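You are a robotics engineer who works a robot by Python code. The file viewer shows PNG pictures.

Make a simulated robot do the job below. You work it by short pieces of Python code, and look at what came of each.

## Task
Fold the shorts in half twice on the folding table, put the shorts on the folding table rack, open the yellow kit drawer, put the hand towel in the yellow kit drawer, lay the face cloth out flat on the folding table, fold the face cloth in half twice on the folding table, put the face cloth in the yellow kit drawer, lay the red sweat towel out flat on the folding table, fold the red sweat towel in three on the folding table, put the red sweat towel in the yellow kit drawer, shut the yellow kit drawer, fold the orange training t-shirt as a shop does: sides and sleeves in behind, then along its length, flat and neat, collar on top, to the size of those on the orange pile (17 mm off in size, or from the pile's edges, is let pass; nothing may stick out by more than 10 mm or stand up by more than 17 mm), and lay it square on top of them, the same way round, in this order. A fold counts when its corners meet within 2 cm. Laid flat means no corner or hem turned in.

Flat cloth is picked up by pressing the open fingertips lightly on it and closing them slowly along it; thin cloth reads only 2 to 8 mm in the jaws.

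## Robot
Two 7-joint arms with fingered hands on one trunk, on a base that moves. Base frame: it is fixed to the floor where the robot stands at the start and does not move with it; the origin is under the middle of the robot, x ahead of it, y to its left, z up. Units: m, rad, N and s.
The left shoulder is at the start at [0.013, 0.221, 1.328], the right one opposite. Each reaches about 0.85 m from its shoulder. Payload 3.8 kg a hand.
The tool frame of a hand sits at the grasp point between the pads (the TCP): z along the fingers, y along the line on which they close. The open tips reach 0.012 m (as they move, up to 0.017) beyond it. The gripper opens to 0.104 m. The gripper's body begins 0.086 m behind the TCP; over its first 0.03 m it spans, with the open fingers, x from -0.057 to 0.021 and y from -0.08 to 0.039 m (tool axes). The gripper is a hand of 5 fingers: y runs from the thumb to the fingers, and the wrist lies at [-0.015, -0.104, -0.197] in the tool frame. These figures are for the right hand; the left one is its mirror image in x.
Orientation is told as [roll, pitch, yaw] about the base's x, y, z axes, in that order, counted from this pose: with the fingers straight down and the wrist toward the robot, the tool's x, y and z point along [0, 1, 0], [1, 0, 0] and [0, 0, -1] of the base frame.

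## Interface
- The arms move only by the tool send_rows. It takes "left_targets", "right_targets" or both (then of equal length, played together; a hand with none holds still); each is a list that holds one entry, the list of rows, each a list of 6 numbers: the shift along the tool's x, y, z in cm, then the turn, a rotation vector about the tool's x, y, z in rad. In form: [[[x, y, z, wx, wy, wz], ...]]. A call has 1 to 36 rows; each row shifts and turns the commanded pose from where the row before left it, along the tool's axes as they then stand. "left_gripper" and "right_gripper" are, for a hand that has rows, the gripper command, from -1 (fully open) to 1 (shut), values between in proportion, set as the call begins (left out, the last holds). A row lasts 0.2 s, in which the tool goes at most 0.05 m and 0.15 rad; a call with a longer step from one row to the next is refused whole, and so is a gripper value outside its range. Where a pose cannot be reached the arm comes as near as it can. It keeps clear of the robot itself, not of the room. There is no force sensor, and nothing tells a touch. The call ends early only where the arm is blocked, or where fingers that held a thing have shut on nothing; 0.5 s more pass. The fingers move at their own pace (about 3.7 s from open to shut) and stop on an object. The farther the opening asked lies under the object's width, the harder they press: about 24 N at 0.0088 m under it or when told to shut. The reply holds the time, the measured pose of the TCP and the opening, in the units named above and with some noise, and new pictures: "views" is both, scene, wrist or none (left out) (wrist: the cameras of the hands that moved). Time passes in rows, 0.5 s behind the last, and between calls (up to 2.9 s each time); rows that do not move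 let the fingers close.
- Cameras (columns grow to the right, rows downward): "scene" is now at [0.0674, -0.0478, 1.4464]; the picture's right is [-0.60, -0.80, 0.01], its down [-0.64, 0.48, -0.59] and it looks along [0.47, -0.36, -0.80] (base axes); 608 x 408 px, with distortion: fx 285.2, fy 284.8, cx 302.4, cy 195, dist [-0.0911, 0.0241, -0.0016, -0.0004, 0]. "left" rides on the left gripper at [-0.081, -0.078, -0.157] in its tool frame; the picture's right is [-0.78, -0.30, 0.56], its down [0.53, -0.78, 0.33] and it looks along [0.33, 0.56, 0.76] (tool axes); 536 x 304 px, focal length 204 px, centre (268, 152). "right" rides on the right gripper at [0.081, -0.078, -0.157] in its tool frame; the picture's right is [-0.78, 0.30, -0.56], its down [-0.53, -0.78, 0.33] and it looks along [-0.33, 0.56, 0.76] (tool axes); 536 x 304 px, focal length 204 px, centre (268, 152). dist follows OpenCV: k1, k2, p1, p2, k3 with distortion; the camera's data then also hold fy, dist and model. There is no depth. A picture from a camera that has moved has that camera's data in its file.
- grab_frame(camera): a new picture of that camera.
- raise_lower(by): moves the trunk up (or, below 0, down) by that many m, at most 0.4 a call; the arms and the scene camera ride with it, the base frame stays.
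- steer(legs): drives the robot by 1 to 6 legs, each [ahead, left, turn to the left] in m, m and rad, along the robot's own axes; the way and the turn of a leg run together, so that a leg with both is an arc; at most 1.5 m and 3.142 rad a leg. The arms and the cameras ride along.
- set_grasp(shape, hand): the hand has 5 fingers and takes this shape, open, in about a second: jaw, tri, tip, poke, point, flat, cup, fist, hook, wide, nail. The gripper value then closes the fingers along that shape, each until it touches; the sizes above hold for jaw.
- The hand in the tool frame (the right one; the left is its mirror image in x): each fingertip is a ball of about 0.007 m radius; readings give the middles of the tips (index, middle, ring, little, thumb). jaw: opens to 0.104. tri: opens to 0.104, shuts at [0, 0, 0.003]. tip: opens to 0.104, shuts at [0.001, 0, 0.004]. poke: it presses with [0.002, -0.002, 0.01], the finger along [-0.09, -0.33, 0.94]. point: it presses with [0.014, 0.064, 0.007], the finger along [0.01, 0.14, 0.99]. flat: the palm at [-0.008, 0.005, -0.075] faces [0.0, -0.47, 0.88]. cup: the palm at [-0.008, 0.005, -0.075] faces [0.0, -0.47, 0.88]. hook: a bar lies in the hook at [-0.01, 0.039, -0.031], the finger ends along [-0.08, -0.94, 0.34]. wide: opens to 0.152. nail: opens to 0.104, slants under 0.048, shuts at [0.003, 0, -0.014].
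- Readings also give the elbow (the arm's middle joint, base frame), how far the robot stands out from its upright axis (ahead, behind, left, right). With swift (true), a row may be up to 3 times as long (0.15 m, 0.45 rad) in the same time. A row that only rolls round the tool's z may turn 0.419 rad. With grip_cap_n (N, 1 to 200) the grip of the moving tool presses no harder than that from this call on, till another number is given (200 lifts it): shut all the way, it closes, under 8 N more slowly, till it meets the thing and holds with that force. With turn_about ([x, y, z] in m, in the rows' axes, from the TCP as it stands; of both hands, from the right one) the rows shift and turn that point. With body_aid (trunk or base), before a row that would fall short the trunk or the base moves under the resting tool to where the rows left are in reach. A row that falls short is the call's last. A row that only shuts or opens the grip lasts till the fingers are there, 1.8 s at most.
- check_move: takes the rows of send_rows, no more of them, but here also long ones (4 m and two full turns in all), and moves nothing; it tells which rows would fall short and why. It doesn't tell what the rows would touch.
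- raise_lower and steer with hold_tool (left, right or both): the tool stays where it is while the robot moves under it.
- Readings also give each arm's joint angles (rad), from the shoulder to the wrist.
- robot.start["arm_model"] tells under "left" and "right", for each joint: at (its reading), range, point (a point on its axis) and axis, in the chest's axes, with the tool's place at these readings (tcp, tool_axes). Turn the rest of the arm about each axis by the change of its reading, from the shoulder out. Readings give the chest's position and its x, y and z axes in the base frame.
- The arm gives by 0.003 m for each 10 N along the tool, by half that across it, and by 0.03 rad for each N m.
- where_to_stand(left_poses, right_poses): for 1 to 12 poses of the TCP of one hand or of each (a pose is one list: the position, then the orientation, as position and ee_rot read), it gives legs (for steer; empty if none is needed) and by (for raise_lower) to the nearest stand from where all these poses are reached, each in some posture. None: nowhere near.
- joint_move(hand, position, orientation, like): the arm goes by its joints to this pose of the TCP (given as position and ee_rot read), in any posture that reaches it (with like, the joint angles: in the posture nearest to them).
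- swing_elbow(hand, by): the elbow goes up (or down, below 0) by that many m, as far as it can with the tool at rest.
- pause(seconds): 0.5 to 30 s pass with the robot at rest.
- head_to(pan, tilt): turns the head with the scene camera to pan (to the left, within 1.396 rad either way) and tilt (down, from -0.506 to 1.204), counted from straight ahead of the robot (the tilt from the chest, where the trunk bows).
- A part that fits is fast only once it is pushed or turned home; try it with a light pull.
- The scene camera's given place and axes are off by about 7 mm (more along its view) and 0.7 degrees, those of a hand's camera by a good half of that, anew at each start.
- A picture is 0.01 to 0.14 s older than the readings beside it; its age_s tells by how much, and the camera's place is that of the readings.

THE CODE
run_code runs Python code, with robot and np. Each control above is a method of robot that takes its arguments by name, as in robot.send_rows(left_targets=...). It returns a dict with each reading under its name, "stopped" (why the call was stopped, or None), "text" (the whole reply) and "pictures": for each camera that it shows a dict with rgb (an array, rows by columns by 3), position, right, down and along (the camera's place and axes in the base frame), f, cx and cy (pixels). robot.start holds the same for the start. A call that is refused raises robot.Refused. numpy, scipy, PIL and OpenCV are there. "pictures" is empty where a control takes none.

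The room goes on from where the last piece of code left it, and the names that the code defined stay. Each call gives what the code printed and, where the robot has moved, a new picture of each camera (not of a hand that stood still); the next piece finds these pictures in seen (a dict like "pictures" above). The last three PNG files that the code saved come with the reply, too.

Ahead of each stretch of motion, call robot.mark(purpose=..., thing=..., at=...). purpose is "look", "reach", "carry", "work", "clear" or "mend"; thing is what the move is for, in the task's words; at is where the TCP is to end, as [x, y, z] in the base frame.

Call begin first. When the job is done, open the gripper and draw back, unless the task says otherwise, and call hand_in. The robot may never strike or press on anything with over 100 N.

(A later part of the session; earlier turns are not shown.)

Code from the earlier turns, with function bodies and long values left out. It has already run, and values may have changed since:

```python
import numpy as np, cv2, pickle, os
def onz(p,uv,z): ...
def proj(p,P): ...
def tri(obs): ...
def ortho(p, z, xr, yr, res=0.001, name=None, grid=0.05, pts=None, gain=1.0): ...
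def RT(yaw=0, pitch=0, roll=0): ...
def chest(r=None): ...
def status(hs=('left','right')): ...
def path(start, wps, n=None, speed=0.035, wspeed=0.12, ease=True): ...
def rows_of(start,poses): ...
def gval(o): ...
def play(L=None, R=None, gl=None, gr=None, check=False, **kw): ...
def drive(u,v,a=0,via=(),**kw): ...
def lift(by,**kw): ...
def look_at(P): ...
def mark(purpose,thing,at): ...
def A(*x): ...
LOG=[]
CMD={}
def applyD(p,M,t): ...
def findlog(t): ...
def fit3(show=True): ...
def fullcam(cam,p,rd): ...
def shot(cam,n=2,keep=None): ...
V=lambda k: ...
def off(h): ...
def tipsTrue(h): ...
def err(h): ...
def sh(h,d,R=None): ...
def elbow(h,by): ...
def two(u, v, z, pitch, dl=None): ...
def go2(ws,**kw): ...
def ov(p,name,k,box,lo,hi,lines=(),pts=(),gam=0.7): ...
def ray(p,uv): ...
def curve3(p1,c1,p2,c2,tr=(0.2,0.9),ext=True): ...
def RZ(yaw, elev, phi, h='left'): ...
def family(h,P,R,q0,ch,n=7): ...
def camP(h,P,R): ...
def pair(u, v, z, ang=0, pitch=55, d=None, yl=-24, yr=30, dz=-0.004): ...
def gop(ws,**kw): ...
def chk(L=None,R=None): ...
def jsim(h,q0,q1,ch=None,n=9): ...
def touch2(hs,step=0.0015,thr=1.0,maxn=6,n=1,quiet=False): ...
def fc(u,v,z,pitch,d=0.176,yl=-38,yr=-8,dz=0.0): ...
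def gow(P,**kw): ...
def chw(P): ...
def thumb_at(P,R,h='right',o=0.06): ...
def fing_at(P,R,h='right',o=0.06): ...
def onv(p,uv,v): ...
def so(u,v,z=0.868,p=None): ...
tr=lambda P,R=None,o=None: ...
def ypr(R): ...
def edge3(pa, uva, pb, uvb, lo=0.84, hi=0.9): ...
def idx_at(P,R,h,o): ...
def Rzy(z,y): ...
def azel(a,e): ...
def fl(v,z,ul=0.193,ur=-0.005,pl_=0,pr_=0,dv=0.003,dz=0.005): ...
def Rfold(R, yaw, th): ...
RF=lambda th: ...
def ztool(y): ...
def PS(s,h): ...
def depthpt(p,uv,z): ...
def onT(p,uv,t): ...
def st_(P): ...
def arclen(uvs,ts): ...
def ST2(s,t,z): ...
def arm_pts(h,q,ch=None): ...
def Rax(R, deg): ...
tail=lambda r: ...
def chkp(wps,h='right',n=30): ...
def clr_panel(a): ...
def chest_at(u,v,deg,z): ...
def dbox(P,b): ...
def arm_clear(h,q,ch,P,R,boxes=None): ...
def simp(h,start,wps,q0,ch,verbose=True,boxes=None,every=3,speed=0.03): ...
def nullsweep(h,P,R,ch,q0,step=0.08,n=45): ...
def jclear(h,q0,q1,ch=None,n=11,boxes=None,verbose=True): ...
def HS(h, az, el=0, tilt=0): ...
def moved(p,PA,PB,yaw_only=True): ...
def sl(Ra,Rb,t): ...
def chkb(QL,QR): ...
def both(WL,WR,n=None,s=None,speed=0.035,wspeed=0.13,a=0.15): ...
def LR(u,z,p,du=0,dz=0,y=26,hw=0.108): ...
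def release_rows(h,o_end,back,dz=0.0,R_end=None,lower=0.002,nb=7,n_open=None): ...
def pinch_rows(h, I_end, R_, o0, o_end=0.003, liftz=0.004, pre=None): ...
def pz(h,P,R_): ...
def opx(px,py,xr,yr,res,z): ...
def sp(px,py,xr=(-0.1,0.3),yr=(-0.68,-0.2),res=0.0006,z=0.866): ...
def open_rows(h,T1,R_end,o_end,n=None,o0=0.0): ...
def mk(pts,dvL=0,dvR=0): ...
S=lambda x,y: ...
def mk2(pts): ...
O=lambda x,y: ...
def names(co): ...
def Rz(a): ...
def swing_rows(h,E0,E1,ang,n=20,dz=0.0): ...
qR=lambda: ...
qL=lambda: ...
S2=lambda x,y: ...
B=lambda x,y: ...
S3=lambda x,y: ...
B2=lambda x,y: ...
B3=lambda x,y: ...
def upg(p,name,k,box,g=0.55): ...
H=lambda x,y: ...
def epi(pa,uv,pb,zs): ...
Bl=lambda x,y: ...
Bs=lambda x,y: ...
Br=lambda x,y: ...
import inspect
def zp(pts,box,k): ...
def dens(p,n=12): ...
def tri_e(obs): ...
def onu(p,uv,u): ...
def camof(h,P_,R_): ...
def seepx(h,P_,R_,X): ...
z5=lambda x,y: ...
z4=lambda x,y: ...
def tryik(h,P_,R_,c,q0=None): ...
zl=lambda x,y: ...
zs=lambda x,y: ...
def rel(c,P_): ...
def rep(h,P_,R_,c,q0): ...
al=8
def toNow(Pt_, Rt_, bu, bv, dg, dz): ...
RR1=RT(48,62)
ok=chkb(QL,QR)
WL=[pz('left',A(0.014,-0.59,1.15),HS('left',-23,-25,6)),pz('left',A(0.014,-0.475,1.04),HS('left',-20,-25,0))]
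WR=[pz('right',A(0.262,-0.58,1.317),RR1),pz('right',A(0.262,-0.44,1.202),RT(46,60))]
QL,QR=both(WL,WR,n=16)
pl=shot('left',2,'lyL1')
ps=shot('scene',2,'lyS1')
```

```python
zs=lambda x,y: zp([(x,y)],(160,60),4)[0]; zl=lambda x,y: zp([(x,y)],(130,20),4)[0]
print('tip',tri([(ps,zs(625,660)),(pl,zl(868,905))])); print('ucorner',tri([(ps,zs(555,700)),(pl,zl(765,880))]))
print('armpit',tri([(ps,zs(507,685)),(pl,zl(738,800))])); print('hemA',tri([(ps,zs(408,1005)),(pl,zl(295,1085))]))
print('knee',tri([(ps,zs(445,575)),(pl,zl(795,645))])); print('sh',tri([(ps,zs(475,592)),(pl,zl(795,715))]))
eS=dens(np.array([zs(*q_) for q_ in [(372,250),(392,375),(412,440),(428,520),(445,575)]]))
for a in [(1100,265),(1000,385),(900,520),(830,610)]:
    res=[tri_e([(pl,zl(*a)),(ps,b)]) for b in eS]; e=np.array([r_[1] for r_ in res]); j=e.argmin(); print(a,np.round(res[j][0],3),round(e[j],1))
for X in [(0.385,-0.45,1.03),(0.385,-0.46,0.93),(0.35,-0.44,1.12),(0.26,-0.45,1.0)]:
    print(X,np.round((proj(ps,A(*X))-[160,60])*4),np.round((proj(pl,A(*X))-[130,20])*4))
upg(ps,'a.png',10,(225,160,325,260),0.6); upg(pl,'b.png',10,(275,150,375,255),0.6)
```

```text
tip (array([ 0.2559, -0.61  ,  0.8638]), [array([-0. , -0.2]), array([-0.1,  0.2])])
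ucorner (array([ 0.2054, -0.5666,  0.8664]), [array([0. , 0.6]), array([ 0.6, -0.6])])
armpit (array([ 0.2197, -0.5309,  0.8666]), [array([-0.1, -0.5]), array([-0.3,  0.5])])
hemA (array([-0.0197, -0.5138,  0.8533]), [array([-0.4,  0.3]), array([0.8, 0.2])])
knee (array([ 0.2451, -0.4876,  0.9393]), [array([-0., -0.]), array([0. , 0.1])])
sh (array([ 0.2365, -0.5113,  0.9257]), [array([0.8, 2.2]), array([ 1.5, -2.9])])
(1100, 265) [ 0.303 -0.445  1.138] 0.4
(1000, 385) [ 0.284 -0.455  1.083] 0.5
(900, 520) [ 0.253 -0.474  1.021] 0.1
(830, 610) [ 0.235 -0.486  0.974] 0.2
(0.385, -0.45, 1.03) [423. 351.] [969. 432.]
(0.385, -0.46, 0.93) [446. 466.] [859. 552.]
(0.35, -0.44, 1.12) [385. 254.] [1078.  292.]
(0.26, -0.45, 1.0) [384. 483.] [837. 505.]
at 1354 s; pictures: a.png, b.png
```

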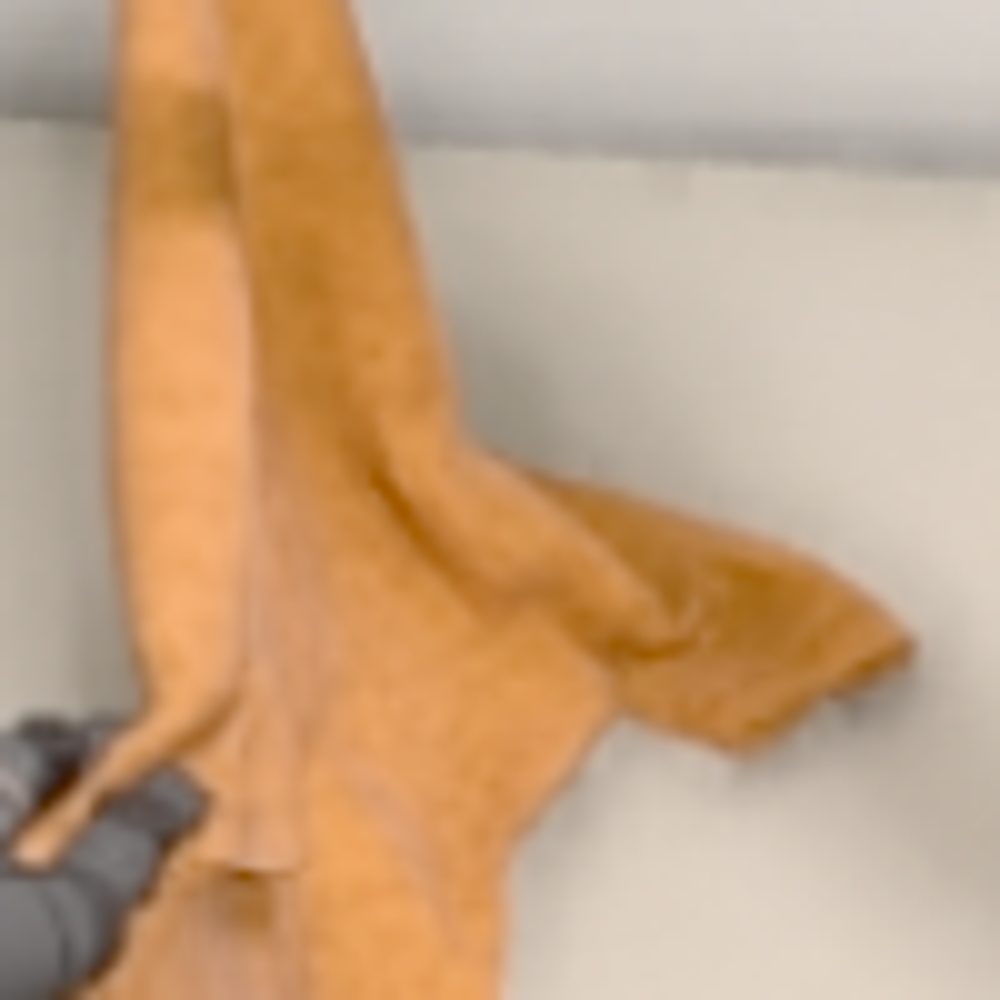

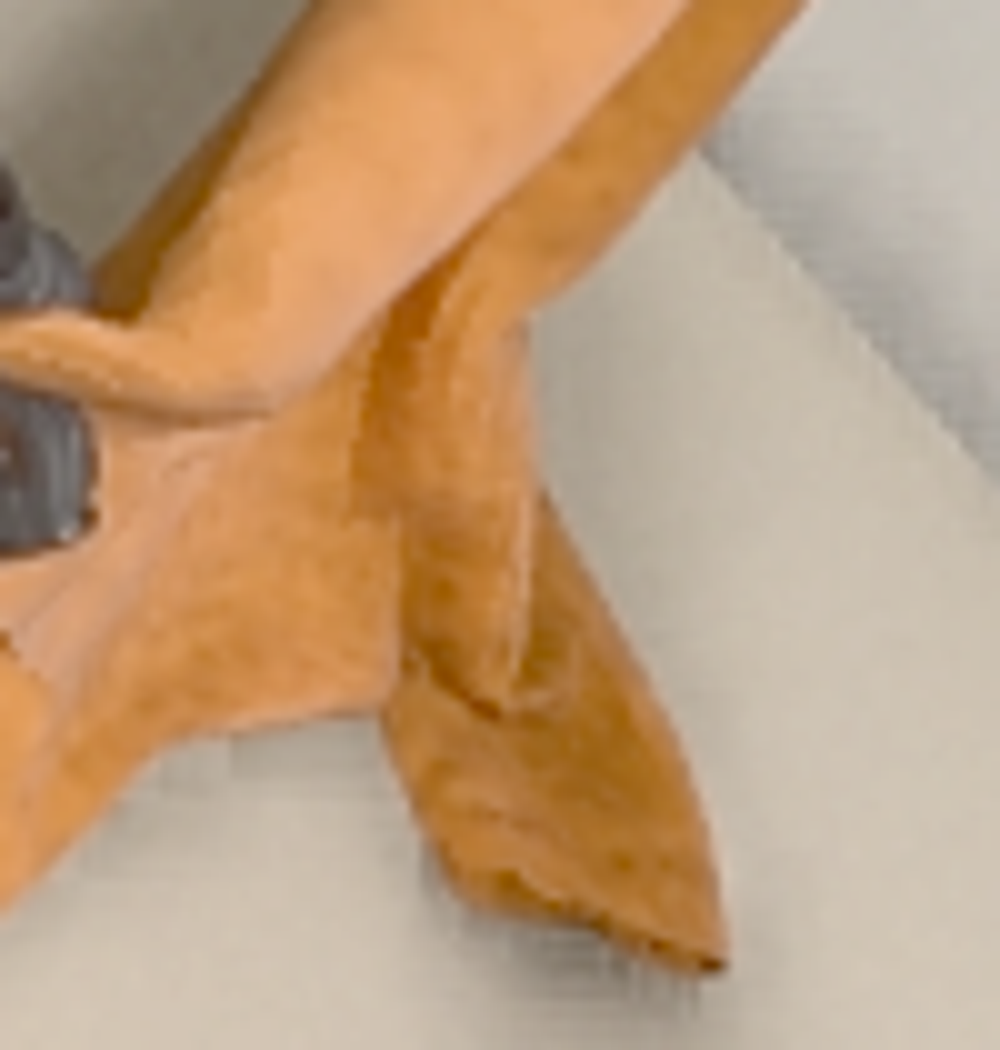

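```python
def toCur(Pt_,Rt_,bu,bv,dg,zc):
    c=chest_at(bu,bv,dg,zc); c0=chest(); M=c0[1]@c[1].T
    return M@(A(*Pt_)-c[0])+c0[0],M@Rt_
def probe(h,poses,st):
    W=[toCur(P_,R_,*st) for P_,R_ in poses]
    Q=path(CMD[h],W,speed=0.045,wspeed=0.14,ease=False); k=max(1,int(np.ceil(len(Q)/36))); Q=Q[::-1][::k][::-1]
    t=robot.check_move(**{h+'_targets':[rows_of(CMD[h],Q).tolist()]})['text']; return len(Q),t.split('\n')[0][:260]
PLnow=CMD['left'][0]
for st in [(-0.39,-0.45,12,1.28),(-0.41,-0.47,14,1.26),(-0.42,-0.48,18,1.26)]:
    print(st)
    print('  L now',probe('left',[(PLnow,CMD['left'][1])],st))
    print('  L end',probe('left',[(PLnow,CMD['left'][1]),((0.0,-0.40,0.95),HS('left',-20,-30,-10)),((-0.005,-0.33,0.89),HS('left',-20,-30,-25))],st))
    print('  R end',probe('right',[(CMD['right'][0],CMD['right'][1]),((0.25,-0.21,0.95),RT(42,52))],st))
```

```text
(-0.39, -0.45, 12, 1.28)
  L now (6, 'every row is in reach')
  L end (18, 'every row is in reach')
  R end (23, 'every row is in reach')
(-0.41, -0.47, 14, 1.26)
  L now (6, 'every row is in reach')
  L end (18, 'every row is in reach')
  R end (24, 'every row is in reach')
(-0.42, -0.48, 18, 1.26)
  L now (6, 'every row is in reach')
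  L end (19, 'every row is in reach')
  R end (25, 'every row is in reach')
at 1354 s; pictures: scene
```

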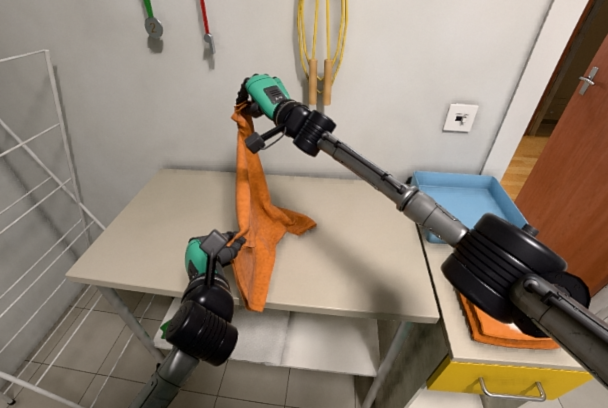

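```python
mark('work','orange training t-shirt (lay it face down)',A(0.262,-0.44,1.2))
drive(-0.388,-0.44,12,hold_tool='both')
look_at(A(0.17,-0.40,0.93))
status()
pl=shot('left',2,'lyL2'); ps=shot('scene',2,'lyS2')
upg(ps,'a.png',4,(180,20,460,340),0.8)
```

```text
REPLY: ['cut short: leg 1']
t 1359.2 base [-0.401  -0.5141  0.1855] chest [-0.4247 -0.5213  1.2802] trunk [-0.351, 0.105] out [0.7, 0.39, 0.33, 0.46]
  left [ 0.0138 -0.4744  1.0392] err [ 0.3975  0.5404 -0.2   ] mm [-0.    -0.     0.002] open 0.0 q [-0.035, 0.044, -0.915, 2.121, 2.098, 1.316, -0.911] elb [-0.4256 -0.3071  0.986 ]
  right [ 0.2626 -0.4378  1.1979] err [ 0.4144  0.6389 -0.2   ] mm [0. 0. 0.] open 0.0 q [1.012, 0.646, -0.96, 1.553, 0.162, -0.126, 0.916] elb [-0.105  -0.8452  1.1559]
at 1360 s; pictures: scene, a.png
```

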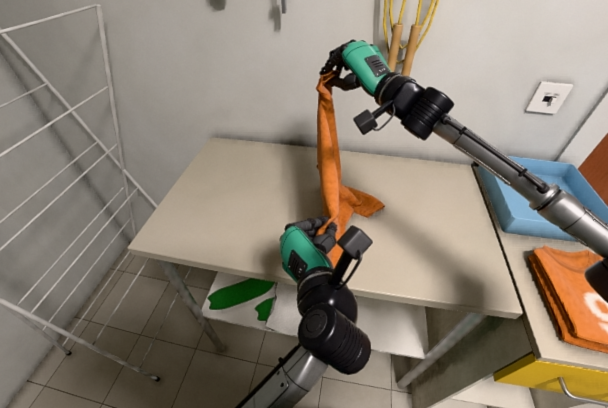

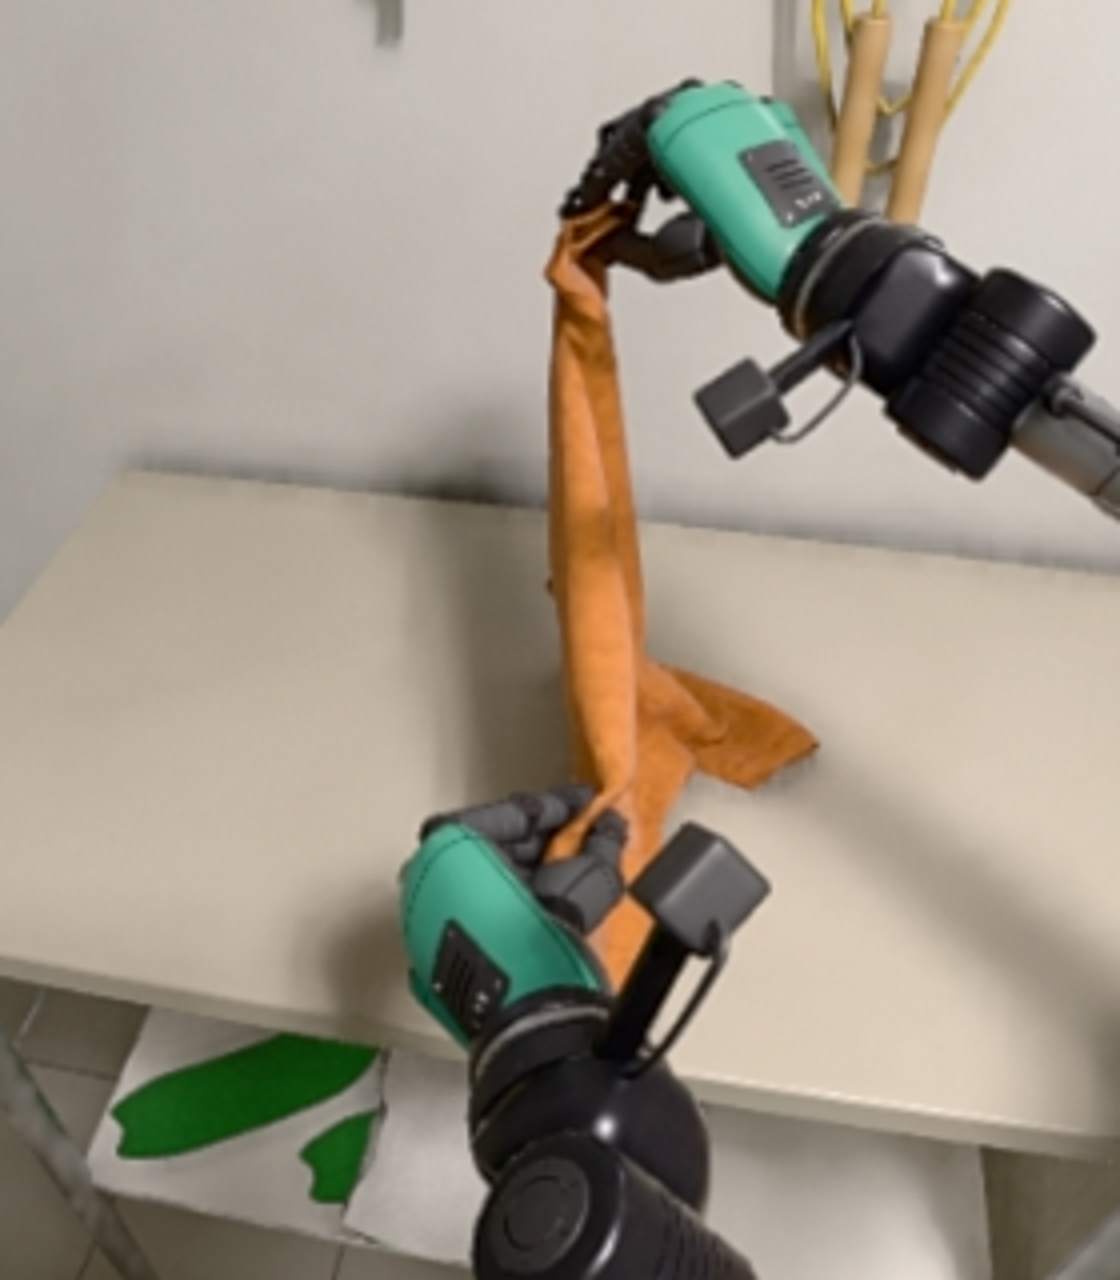

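```python
print([l.get('text','')[:300] for l in LOG[-6:] if 'cut short' in l.get('text','')][:1])
for vn,zn,vf,zf in [(-0.375,0.955,-0.305,1.105),(-0.355,0.935,-0.27,1.075)]:
    WL=[pz('left',A(0.006,vn,zn),HS('left',-20,-30,-12))]; WR=[pz('right',A(0.254,vf,zf),RT(44,58))]
    QL,QR=both(WL,WR,n=12); print(np.round(np.linalg.norm(QL[-1][0]+off('left')-QR[-1][0]-off('right')),3)); chkb(QL,QR)
    print(simp('left',CMD['left'],WL,qL(),chest(),verbose=False),simp('right',CMD['right'],WR,qR(),chest(),verbose=False))
```

```text
[]
0.298
left max step 1.28 0.022
right max step 1.61 0.005
['every row is in reach']
(array([-0.1631,  0.2192, -0.6611,  2.1604,  2.3716,  1.2194, -0.8064]), (0.109, (4, 'table'), 4), np.float64(0.0)) (array([ 0.8138,  0.1207, -0.7754,  1.2118, -0.1794, -0.1147,  0.7668]), (0.174, (1, 'table'), 5), np.float64(0.0))
0.297
left max step 1.56 0.022
right max step 2.06 0.005
['every row is in reach']
(array([-0.1803,  0.2772, -0.6224,  2.1339,  2.4032,  1.1589, -0.7586]), (0.092, (4, 'table'), 5), np.float64(0.0)) (array([ 0.7856, -0.0563, -0.6682,  1.0169, -0.2823, -0.0122,  0.6868]), (0.164, (1, 'table'), 7), np.float64(0.0001))
at 1360 s; pictures: scene
```

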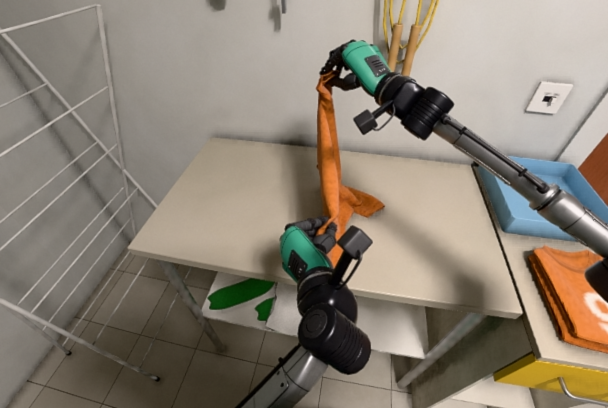

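```python
WL=[pz('left',A(0.006,-0.35,0.94),HS('left',-20,-30,-12))]; WR=[pz('right',A(0.254,-0.268,1.082),RT(44,58))]
QL,QR=both(WL,WR,n=13)
if chkb(QL,QR):
    mark('work','orange training t-shirt (lay it face down)',A(0.254,-0.268,1.082))
    r=play(L=QL,R=QR)
status()
pl=shot('left',2,'lyL3'); ps=shot('scene',2,'lyS3')
upg(ps,'a.png',5,(200,70,420,310),0.8); upg(pl,'b.png',4,(180,40,480,304),0.7)
```

```text
left max step 1.44 0.02
right max step 1.88 0.004
['every row is in reach']
t 1362.7 base [-0.401  -0.5141  0.1855] chest [-0.4248 -0.5211  1.2803] trunk [-0.351, 0.105] out [0.72, 0.39, 0.36, 0.36]
  left [ 0.0067 -0.3495  0.9402] err [ 0.1569  0.2893 -0.4809] mm [ 0.002 -0.003 -0.001] open 0.0 q [-0.168, 0.307, -0.625, 2.15, 2.424, 1.175, -0.752] elb [-0.4714 -0.2322  0.997 ]
  right [ 0.2531 -0.2669  1.0788] err [-0.5315  1.1486 -0.2659] mm [ 0.001 -0.005  0.003] open 0.0 q [0.796, -0.058, -0.674, 1.021, -0.253, -0.021, 0.661] elb [-0.1377 -0.6568  1.086 ]
at 1363 s; pictures: scene, right, left, a.png, b.png
```

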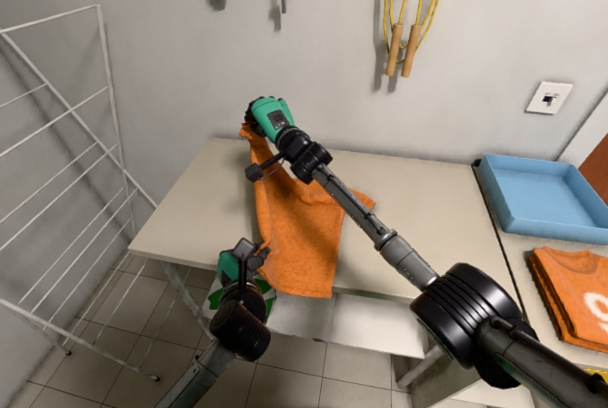

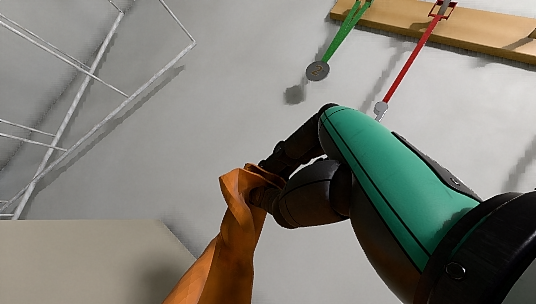

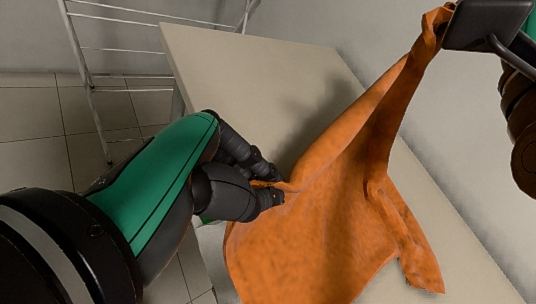

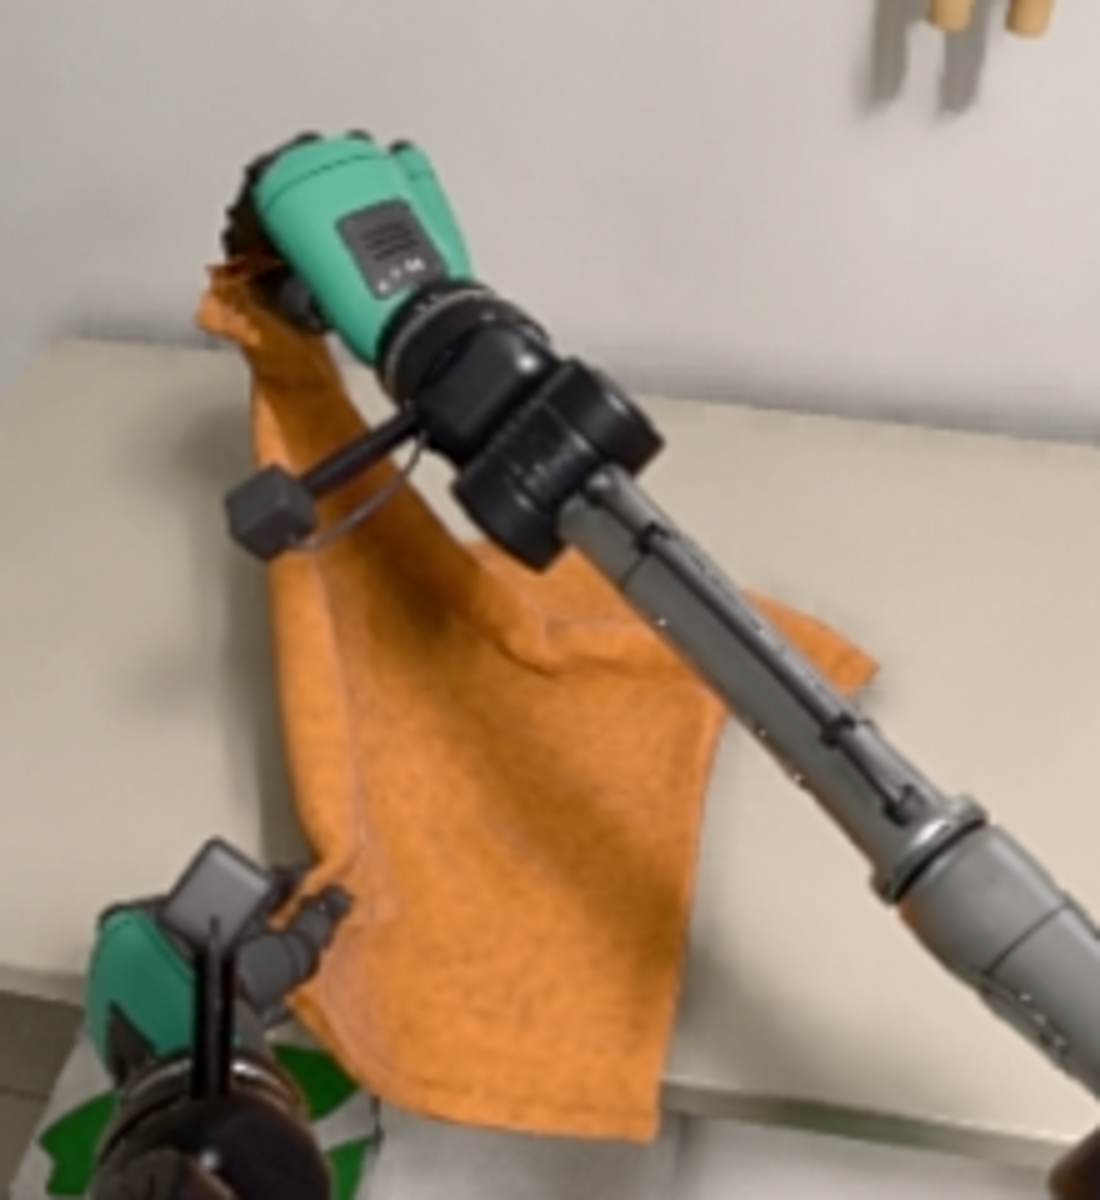

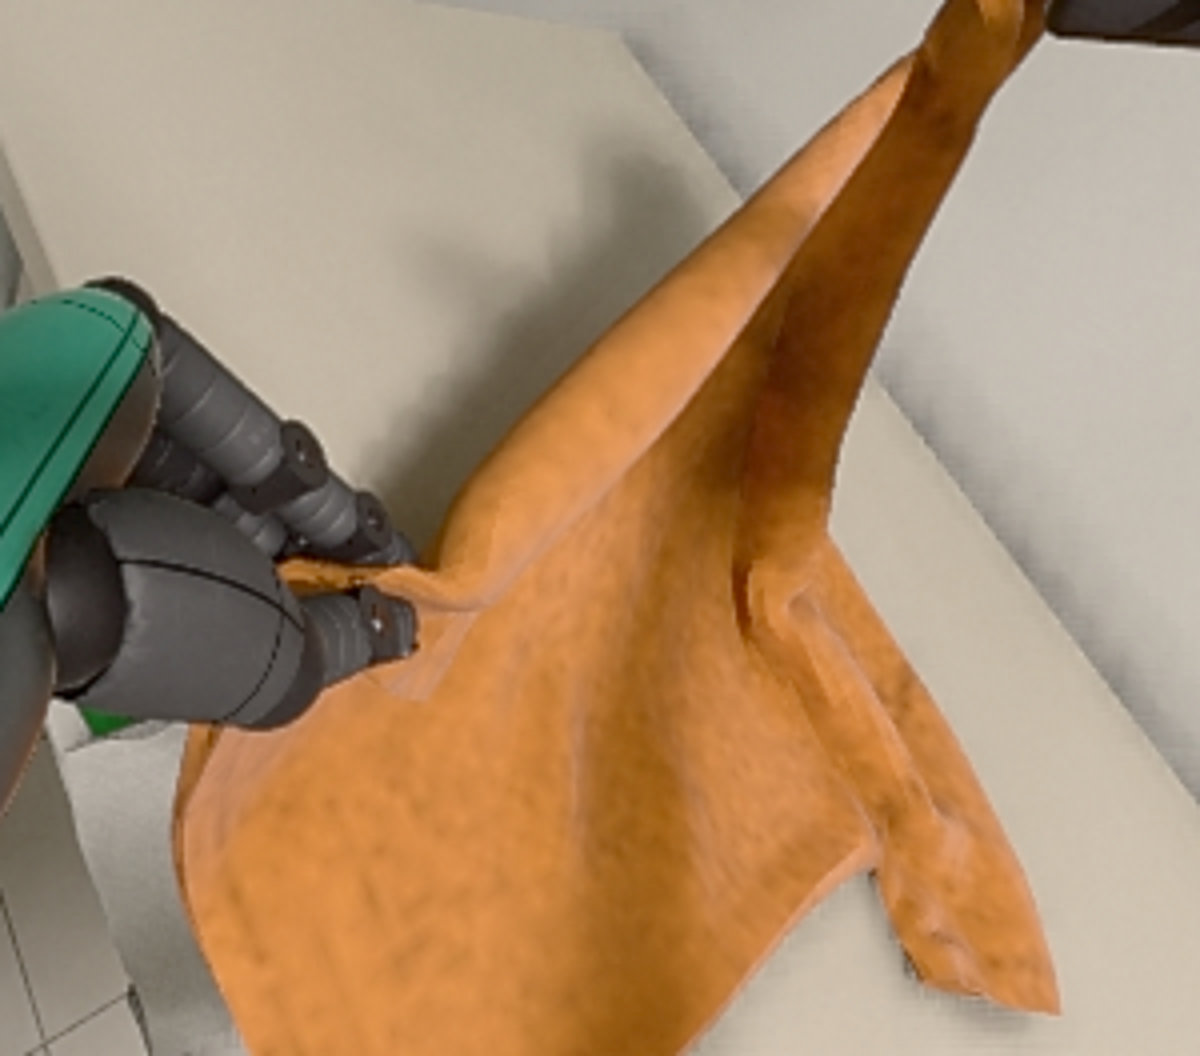

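```python
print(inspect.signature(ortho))
ortho(ps,0.866,(-0.10,0.50),(-0.70,-0.10),0.0006,'a.png',0.05)
ortho(pl,0.866,(-0.10,0.50),(-0.70,-0.10),0.0006,'b.png',0.05)
zs=lambda x,y: zp([(x,y)],(200,70),5)[0]; zl=lambda x,y: zp([(x,y)],(180,40),4)[0]
print('tip',tri([(ps,zs(878,667)),(pl,zl(1058,1012))])); print('armpit',tri([(ps,zs(728,712)),(pl,zl(876,865))])); print('knee',tri([(ps,zs(545,620)),(pl,zl(805,600))])); print(tri([(ps,zs(550,672)),(pl,zl(745,630))]))
print('cornerB',tri([(ps,zs(398,918)),(pl,zl(425,698))]))
```

```text
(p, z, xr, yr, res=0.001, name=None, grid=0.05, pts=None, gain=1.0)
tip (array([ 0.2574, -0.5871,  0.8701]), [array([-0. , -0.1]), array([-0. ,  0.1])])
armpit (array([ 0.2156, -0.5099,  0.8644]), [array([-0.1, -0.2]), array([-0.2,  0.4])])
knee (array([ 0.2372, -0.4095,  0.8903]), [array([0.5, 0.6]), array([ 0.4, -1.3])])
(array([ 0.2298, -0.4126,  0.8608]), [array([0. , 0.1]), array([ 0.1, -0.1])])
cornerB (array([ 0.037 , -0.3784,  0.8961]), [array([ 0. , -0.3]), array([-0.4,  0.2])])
at 1363 s; pictures: a.png, b.png
```

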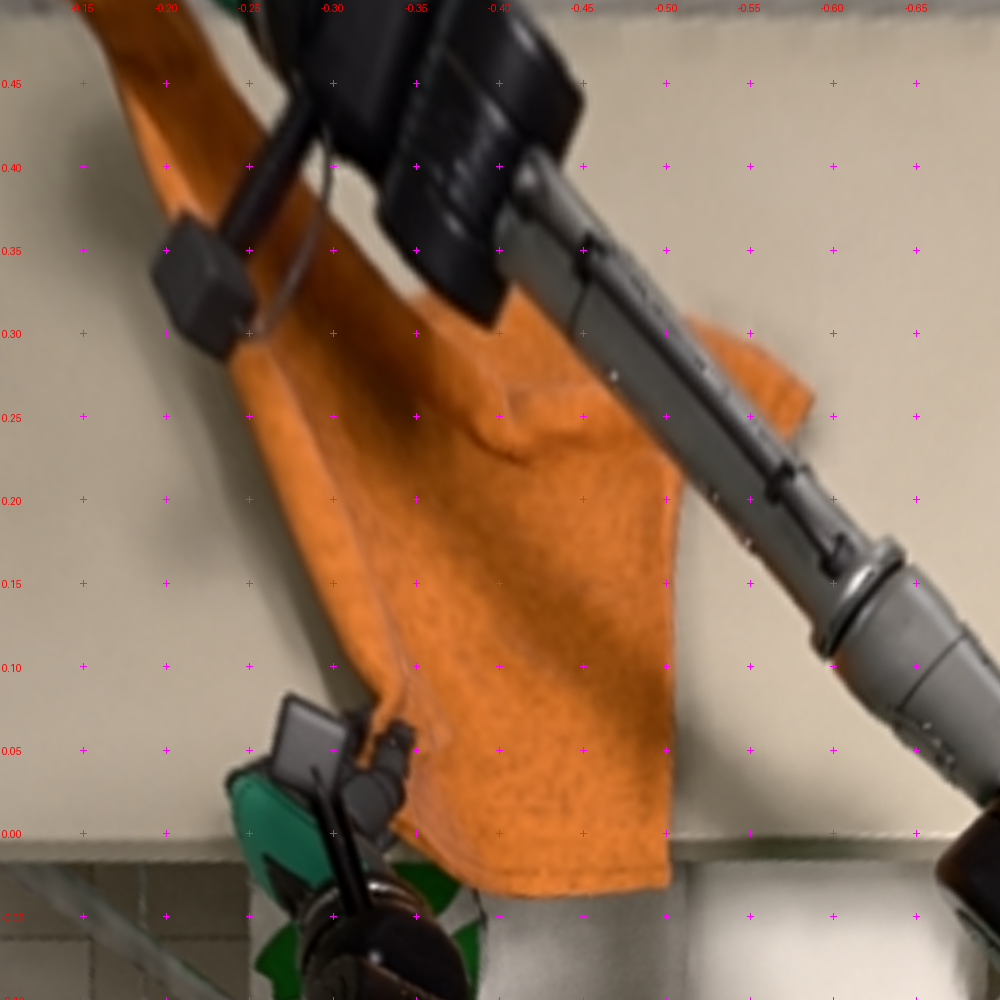

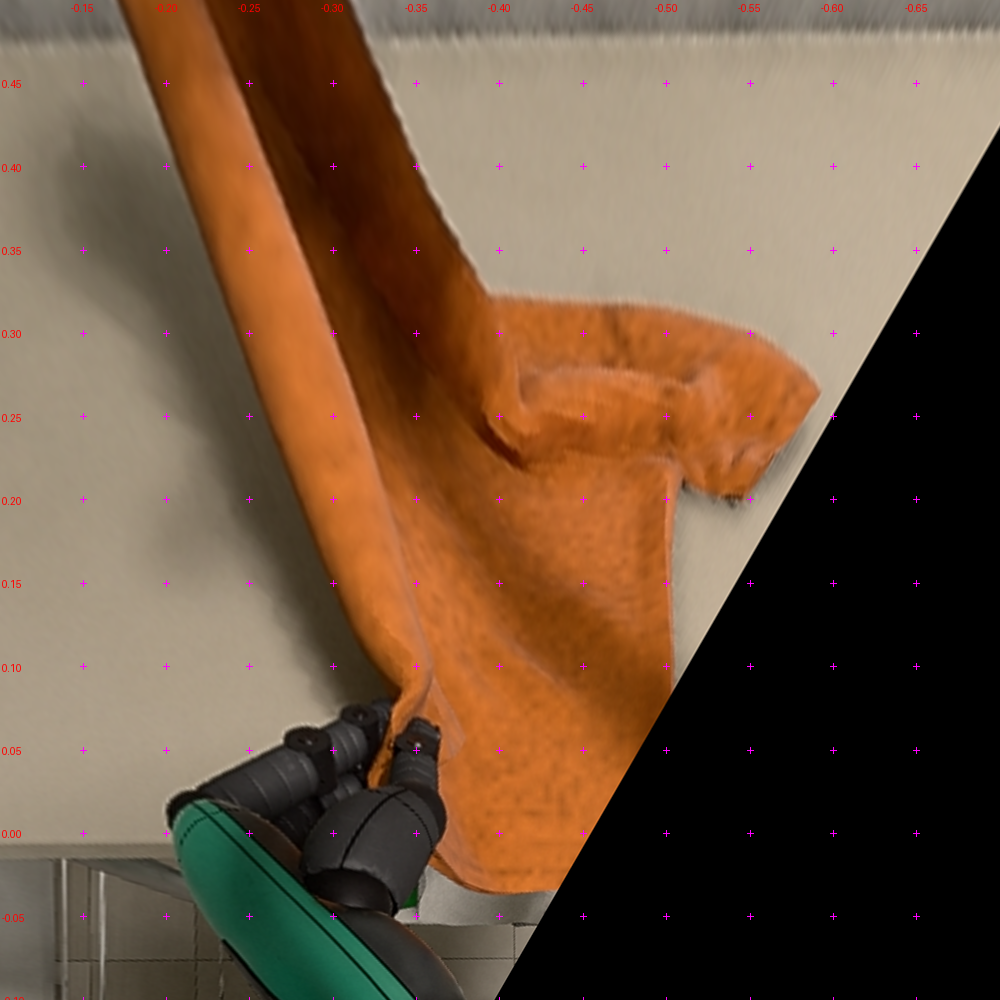

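```python
RLe=HS('left',-20,-32,-25)
for st in [(-0.401,-0.514,10.6,1.28),(-0.385,-0.41,10,1.28),(-0.385,-0.40,10,1.24)]:
    c=chest_at(*st); print(st)
    print(simp('left',CMD['left'],[pz('left',A(0.002,-0.303,0.903),RLe)],qL(),c,verbose=False))
    print(simp('right',CMD['right'],[pz('right',A(0.258,-0.19,1.0),RT(50,48))],qR(),c,verbose=False))
    print(simp('right',CMD['right'],[pz('right',A(0.258,-0.19,1.0),RT(50,48)),pz('right',A(0.28,-0.13,0.905),RT(62,20))],qR(),c,verbose=False))
```

```text
(-0.401, -0.514, 10.6, 1.28)
(array([-0.2045,  0.3154, -0.4817,  2.1294,  2.6397,  1.1794, -0.7087]), (0.073, (4, 'table'), 1), np.float64(0.0))
(array([ 1.1141, -0.3714, -0.7456,  0.1907, -0.1717,  0.2515,  0.6565]), (0.136, (4, 'table'), 3), np.float64(0.0139))
(array([ 1.0917, -0.3031, -0.9237,  0.2605, -1.5331,  0.3198,  2.0219]), (0.074, (4, 'table'), 8), np.float64(0.1323))
(-0.385, -0.41, 10, 1.28)
(array([-0.2141,  0.1158, -0.703 ,  2.0578,  2.3515,  1.2764, -0.6305]), (0.073, (4, 'table'), 1), np.float64(0.0))
(array([ 0.8991,  0.1436, -1.0383,  0.9937, -0.0403,  0.0065,  0.8253]), (0.136, (4, 'table'), 3), np.float64(0.0))
(array([ 1.3644, -0.3714, -2.5356,  0.1149,  0.5378,  0.4723,  1.906 ]), (0.074, (4, 'table'), 8), np.float64(0.1196))
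(-0.385, -0.4, 10, 1.24)
(array([-0.1849,  0.0749, -0.74  ,  2.1527,  2.3299,  1.3778, -0.7116]), (0.073, (4, 'table'), 1), np.float64(0.0))
(array([ 0.9758,  0.254 , -1.0997,  1.1767,  0.0724, -0.1052,  0.8247]), (0.136, (4, 'table'), 3), np.float64(0.0001))
(array([ 1.5191, -0.2716, -2.4755,  0.3836,  0.4074,  0.3778,  1.8787]), (0.074, (4, 'table'), 8), np.float64(0.0745))
at 1363 s; pictures: none, as the robot has not moved
```

```python
drive(-0.388,-0.41,10,hold_tool='both')
status()
WL=[pz('left',A(0.004,-0.302,0.903),RLe)]
for vf,zf in [(-0.172,0.965),(-0.18,0.975),(-0.19,0.99),(-0.205,1.005)]:
    WR=[pz('right',A(0.257,vf,zf),RT(50,50))]
    QL,QR=both(WL,WR,n=12); print(vf,np.round([np.linalg.norm(a[0]+off('left')-b[0]-off('right')) for a,b in zip(QL,QR)],3)[[0,4,8,11]])
    q,w,e=simp('right',CMD['right'],WR,qR(),chest(),verbose=False); print(np.round(q,2),e)
    if q[3]>0.6 and chkb(QL,QR): break
```

```text
t 1365.7 base [-0.3908 -0.4123  0.1725] chest [-0.4114 -0.4176  1.28  ] trunk [-0.351, 0.106] out [0.69, 0.38, 0.33, 0.37]
  left [ 0.0069 -0.3501  0.9405] err [0. 0. 0.] mm [0. 0. 0.] open 0.0 q [-0.143, 0.099, -0.845, 2.026, 2.178, 1.29, -0.684] elb [-0.442  -0.1905  0.9869]
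  right [ 0.2537 -0.2683  1.0793] err [0. 0. 0.] mm [0. 0. 0.] open 0.0 q [0.703, 0.305, -0.77, 1.398, -0.101, -0.089, 0.749] elb [-0.1312 -0.6621  1.0689]
-0.172 [0.297 0.292 0.29  0.291]
[ 0.86 -0.05 -0.88  0.69 -0.13  0.19  0.71] 0.0001
left max step 0.6 0.023
right max step 1.49 0.017
['every row is in reach']
at 1366 s; pictures: scene
```

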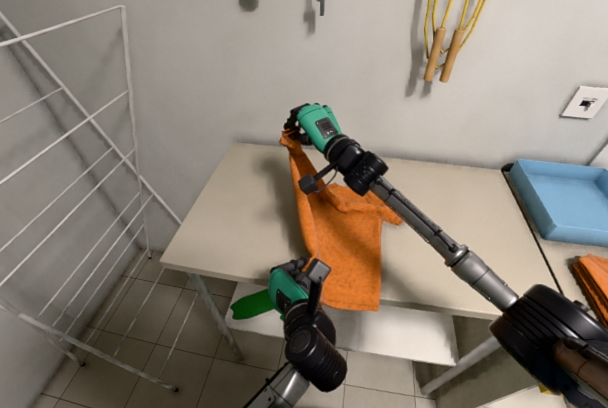

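```python
mark('work','orange training t-shirt (lay it face down)',A(0.257,-0.172,0.965))
r=play(L=QL,R=QR)
mark('clear','orange training t-shirt',A(-0.09,-0.25,0.95))
P0=CMD['left'][0]
Q=[CMD['left']]*3+list(path(CMD['left'],[(P0+A(-0.03,0.015,0.008),RLe),(P0+A(-0.09,0.06,0.04),HS('left',-25,-30,10))],speed=0.018))
r=play(L=Q,gl=gval(0.035))
status()
pl=shot('left',2,'lyL4'); ps=shot('scene',2,'lyS4')
ortho(ps,0.866,(-0.10,0.50),(-0.65,-0.05),0.0006,'a.png',0.05); upg(pl,'b.png',4,(200,40,536,304),0.7)
```

```text
t 1372.6 base [-0.3908 -0.4124  0.1745] chest [-0.4116 -0.417   1.2803] trunk [-0.351, 0.106] out [0.71, 0.38, 0.49, 0.31]
  left [-0.0856 -0.2413  0.9429] err [-0.2664  0.4274 -0.7411] mm [-0.001  0.004 -0.004] open 0.0338 q [-0.368, 0.826, -0.806, 2.353, 2.066, 1.108, -0.508] elb [-0.5077 -0.0067  1.074 ]
  right [ 0.2563 -0.1727  0.9614] err [ 0.0159  0.0381 -0.2508] mm [-0.001 -0.002 -0.004] open 0.0 q [0.86, -0.052, -0.871, 0.695, -0.131, 0.192, 0.696] elb [-0.1175 -0.552   1.0972]
at 1373 s; pictures: scene, right, left, a.png, b.png
```

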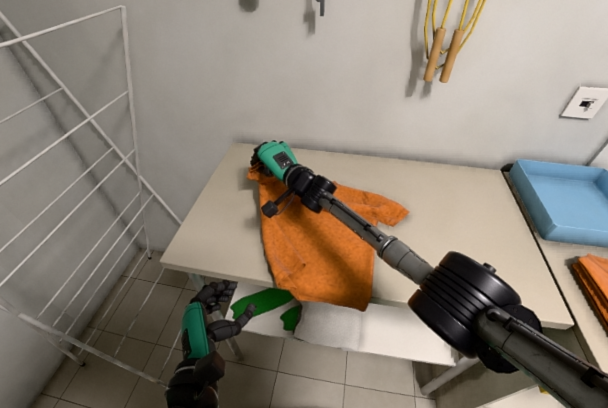

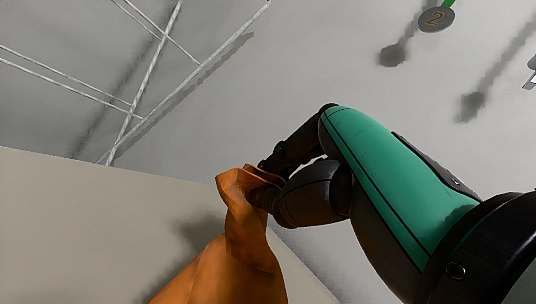

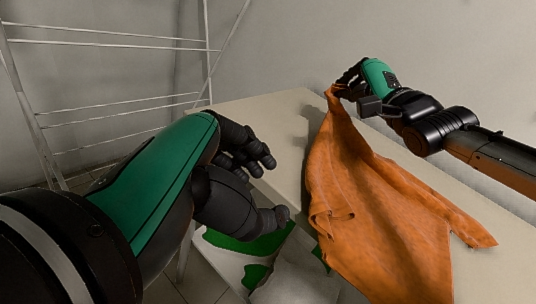

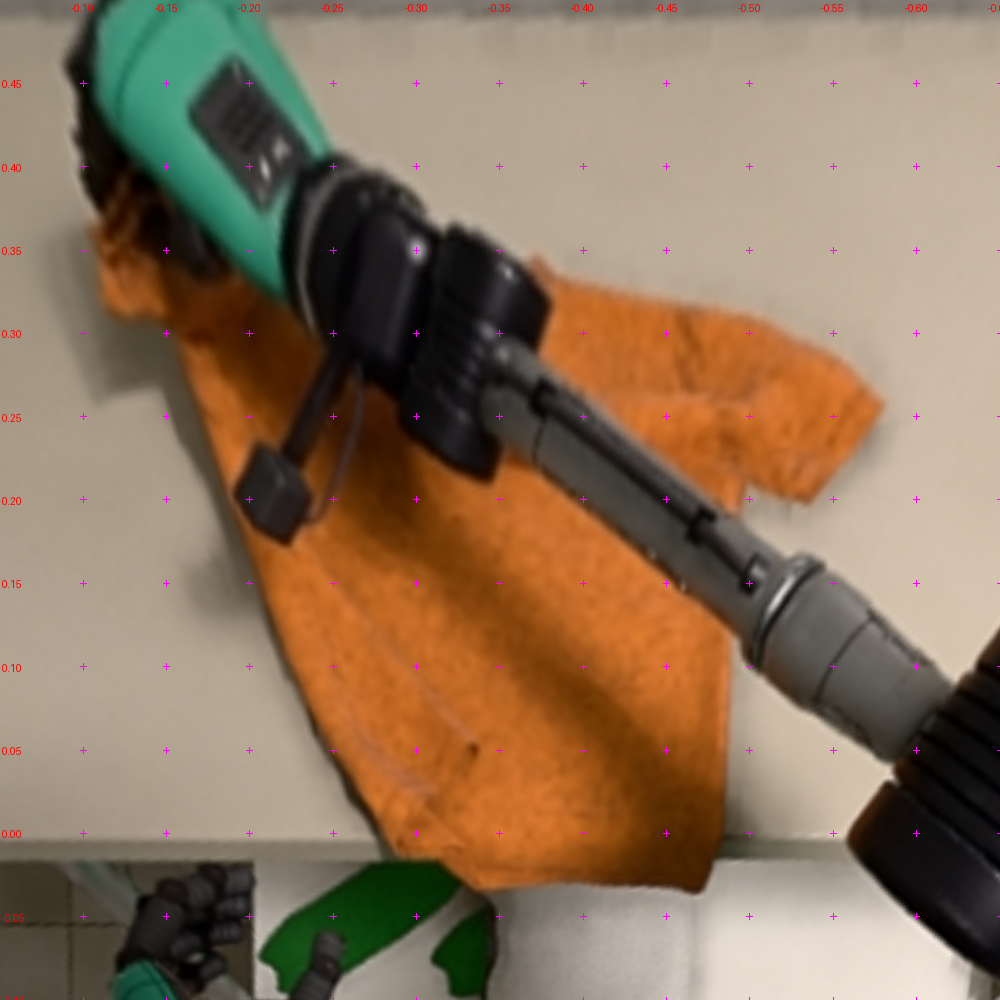

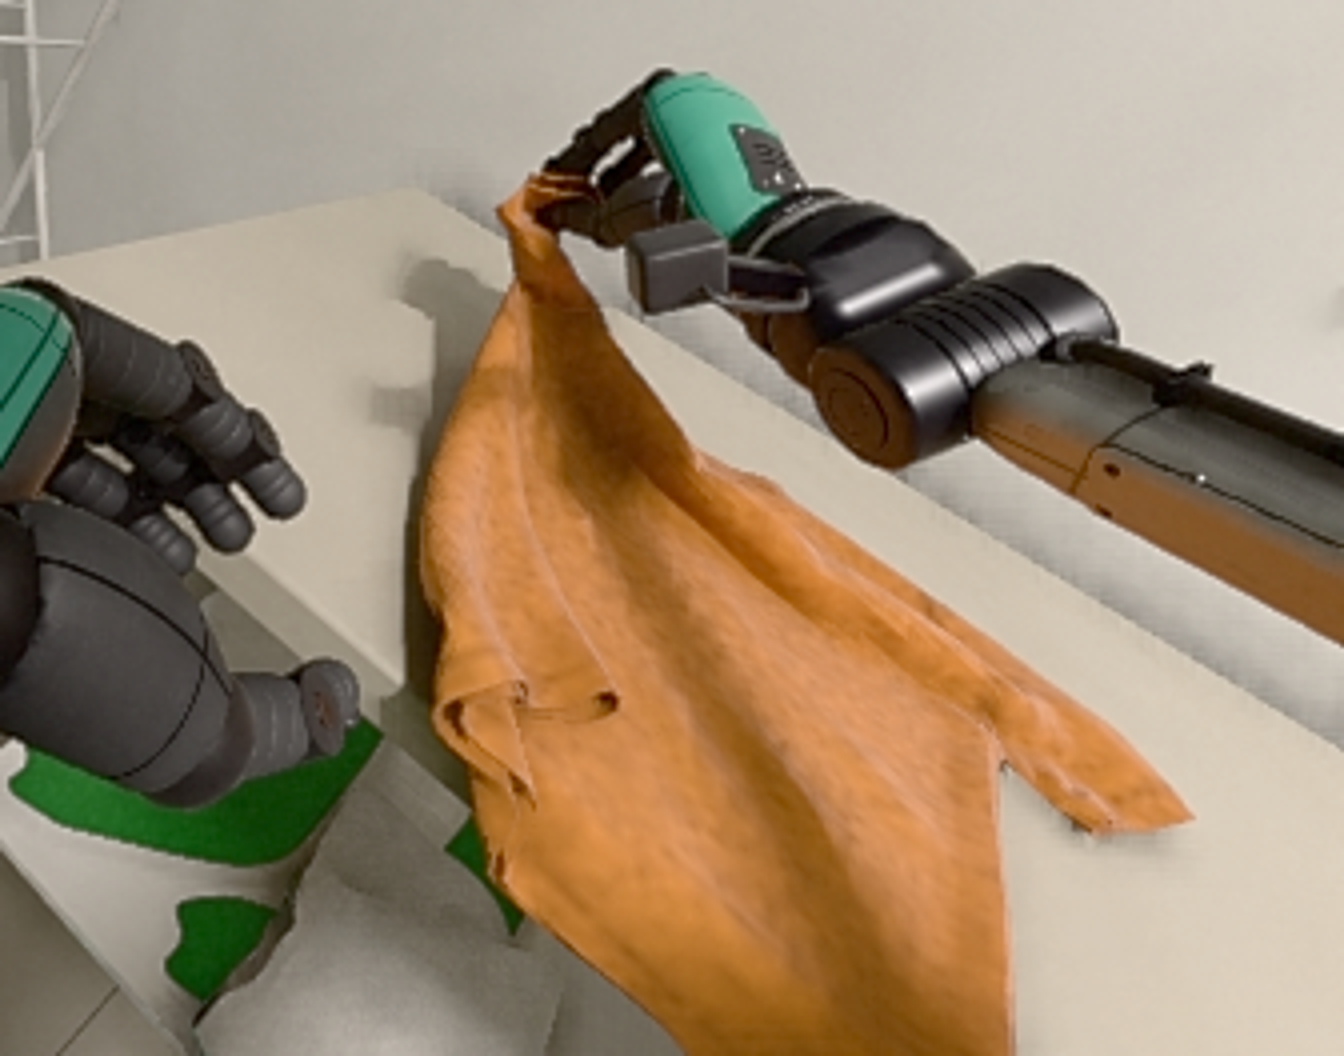

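```python
mark('clear','orange training t-shirt',A(0.10,-0.60,1.07))
P0,R0=CMD['right']
WR=[(P0+A(-0.012,-0.02,0.012),R0),pz('right',A(0.19,-0.30,1.05),RT(40,48)),pz('right',A(0.08,-0.63,1.07),RT(28,45))]
Qr=[CMD['right']]*5+list(path(CMD['right'],WR,speed=0.035))
Ql=list(path(CMD['left'],[pz('left',A(-0.02,-0.15,1.05),RT(-15,45))],speed=0.012,wspeed=0.08))
print(len(Qr),len(Ql)); n=max(len(Qr),len(Ql)); Qr+= [Qr[-1]]*(n-len(Qr)); Ql=[CMD['left']]*(n-len(Ql))+Ql
print(simp('left',CMD['left'],[Ql[-1]],qL(),chest(),every=3)); print(simp('right',CMD['right'],WR,qR(),chest(),verbose=False))
chkb(Ql,Qr)
```

```text
24 21
2 [-0.067 -0.217  0.973] [-0.31  1.03 -0.75  2.41  2.1   1.02 -0.69] elb [-0.49  0.04  1.11] (0.164, (4, 'table')) 0.0
5 [-0.049 -0.192  1.002] [-0.24  1.27 -0.67  2.45  2.15  0.9  -0.81] elb [-0.46  0.08  1.17] (0.176, (4, 'table')) 0.0
8 [-0.031 -0.167  1.031] [-0.17  1.53 -0.59  2.45  2.15  0.75 -0.86] elb [-0.44  0.1   1.25] (0.195, (4, 'table')) 0.0
10 [-0.019 -0.15   1.051] [-0.12  1.68 -0.54  2.43  2.1   0.63 -0.85] elb [-0.43  0.1   1.29] (0.212, (4, 'table')) 0.0
(array([-0.1221,  1.6832, -0.5437,  2.4303,  2.1045,  0.6332, -0.8466]), (0.161, (4, 'table'), 0), np.float64(0.0))
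(array([-0.9416,  1.0206,  0.5772,  2.3421, -0.1324, -0.0929,  1.1742]), (0.112, (4, 'table'), 0), np.float64(0.0001))
left max step 0.93 0.078
right max step 3.58 0.043
['every row is in reach']
at 1373 s; pictures: scene
```

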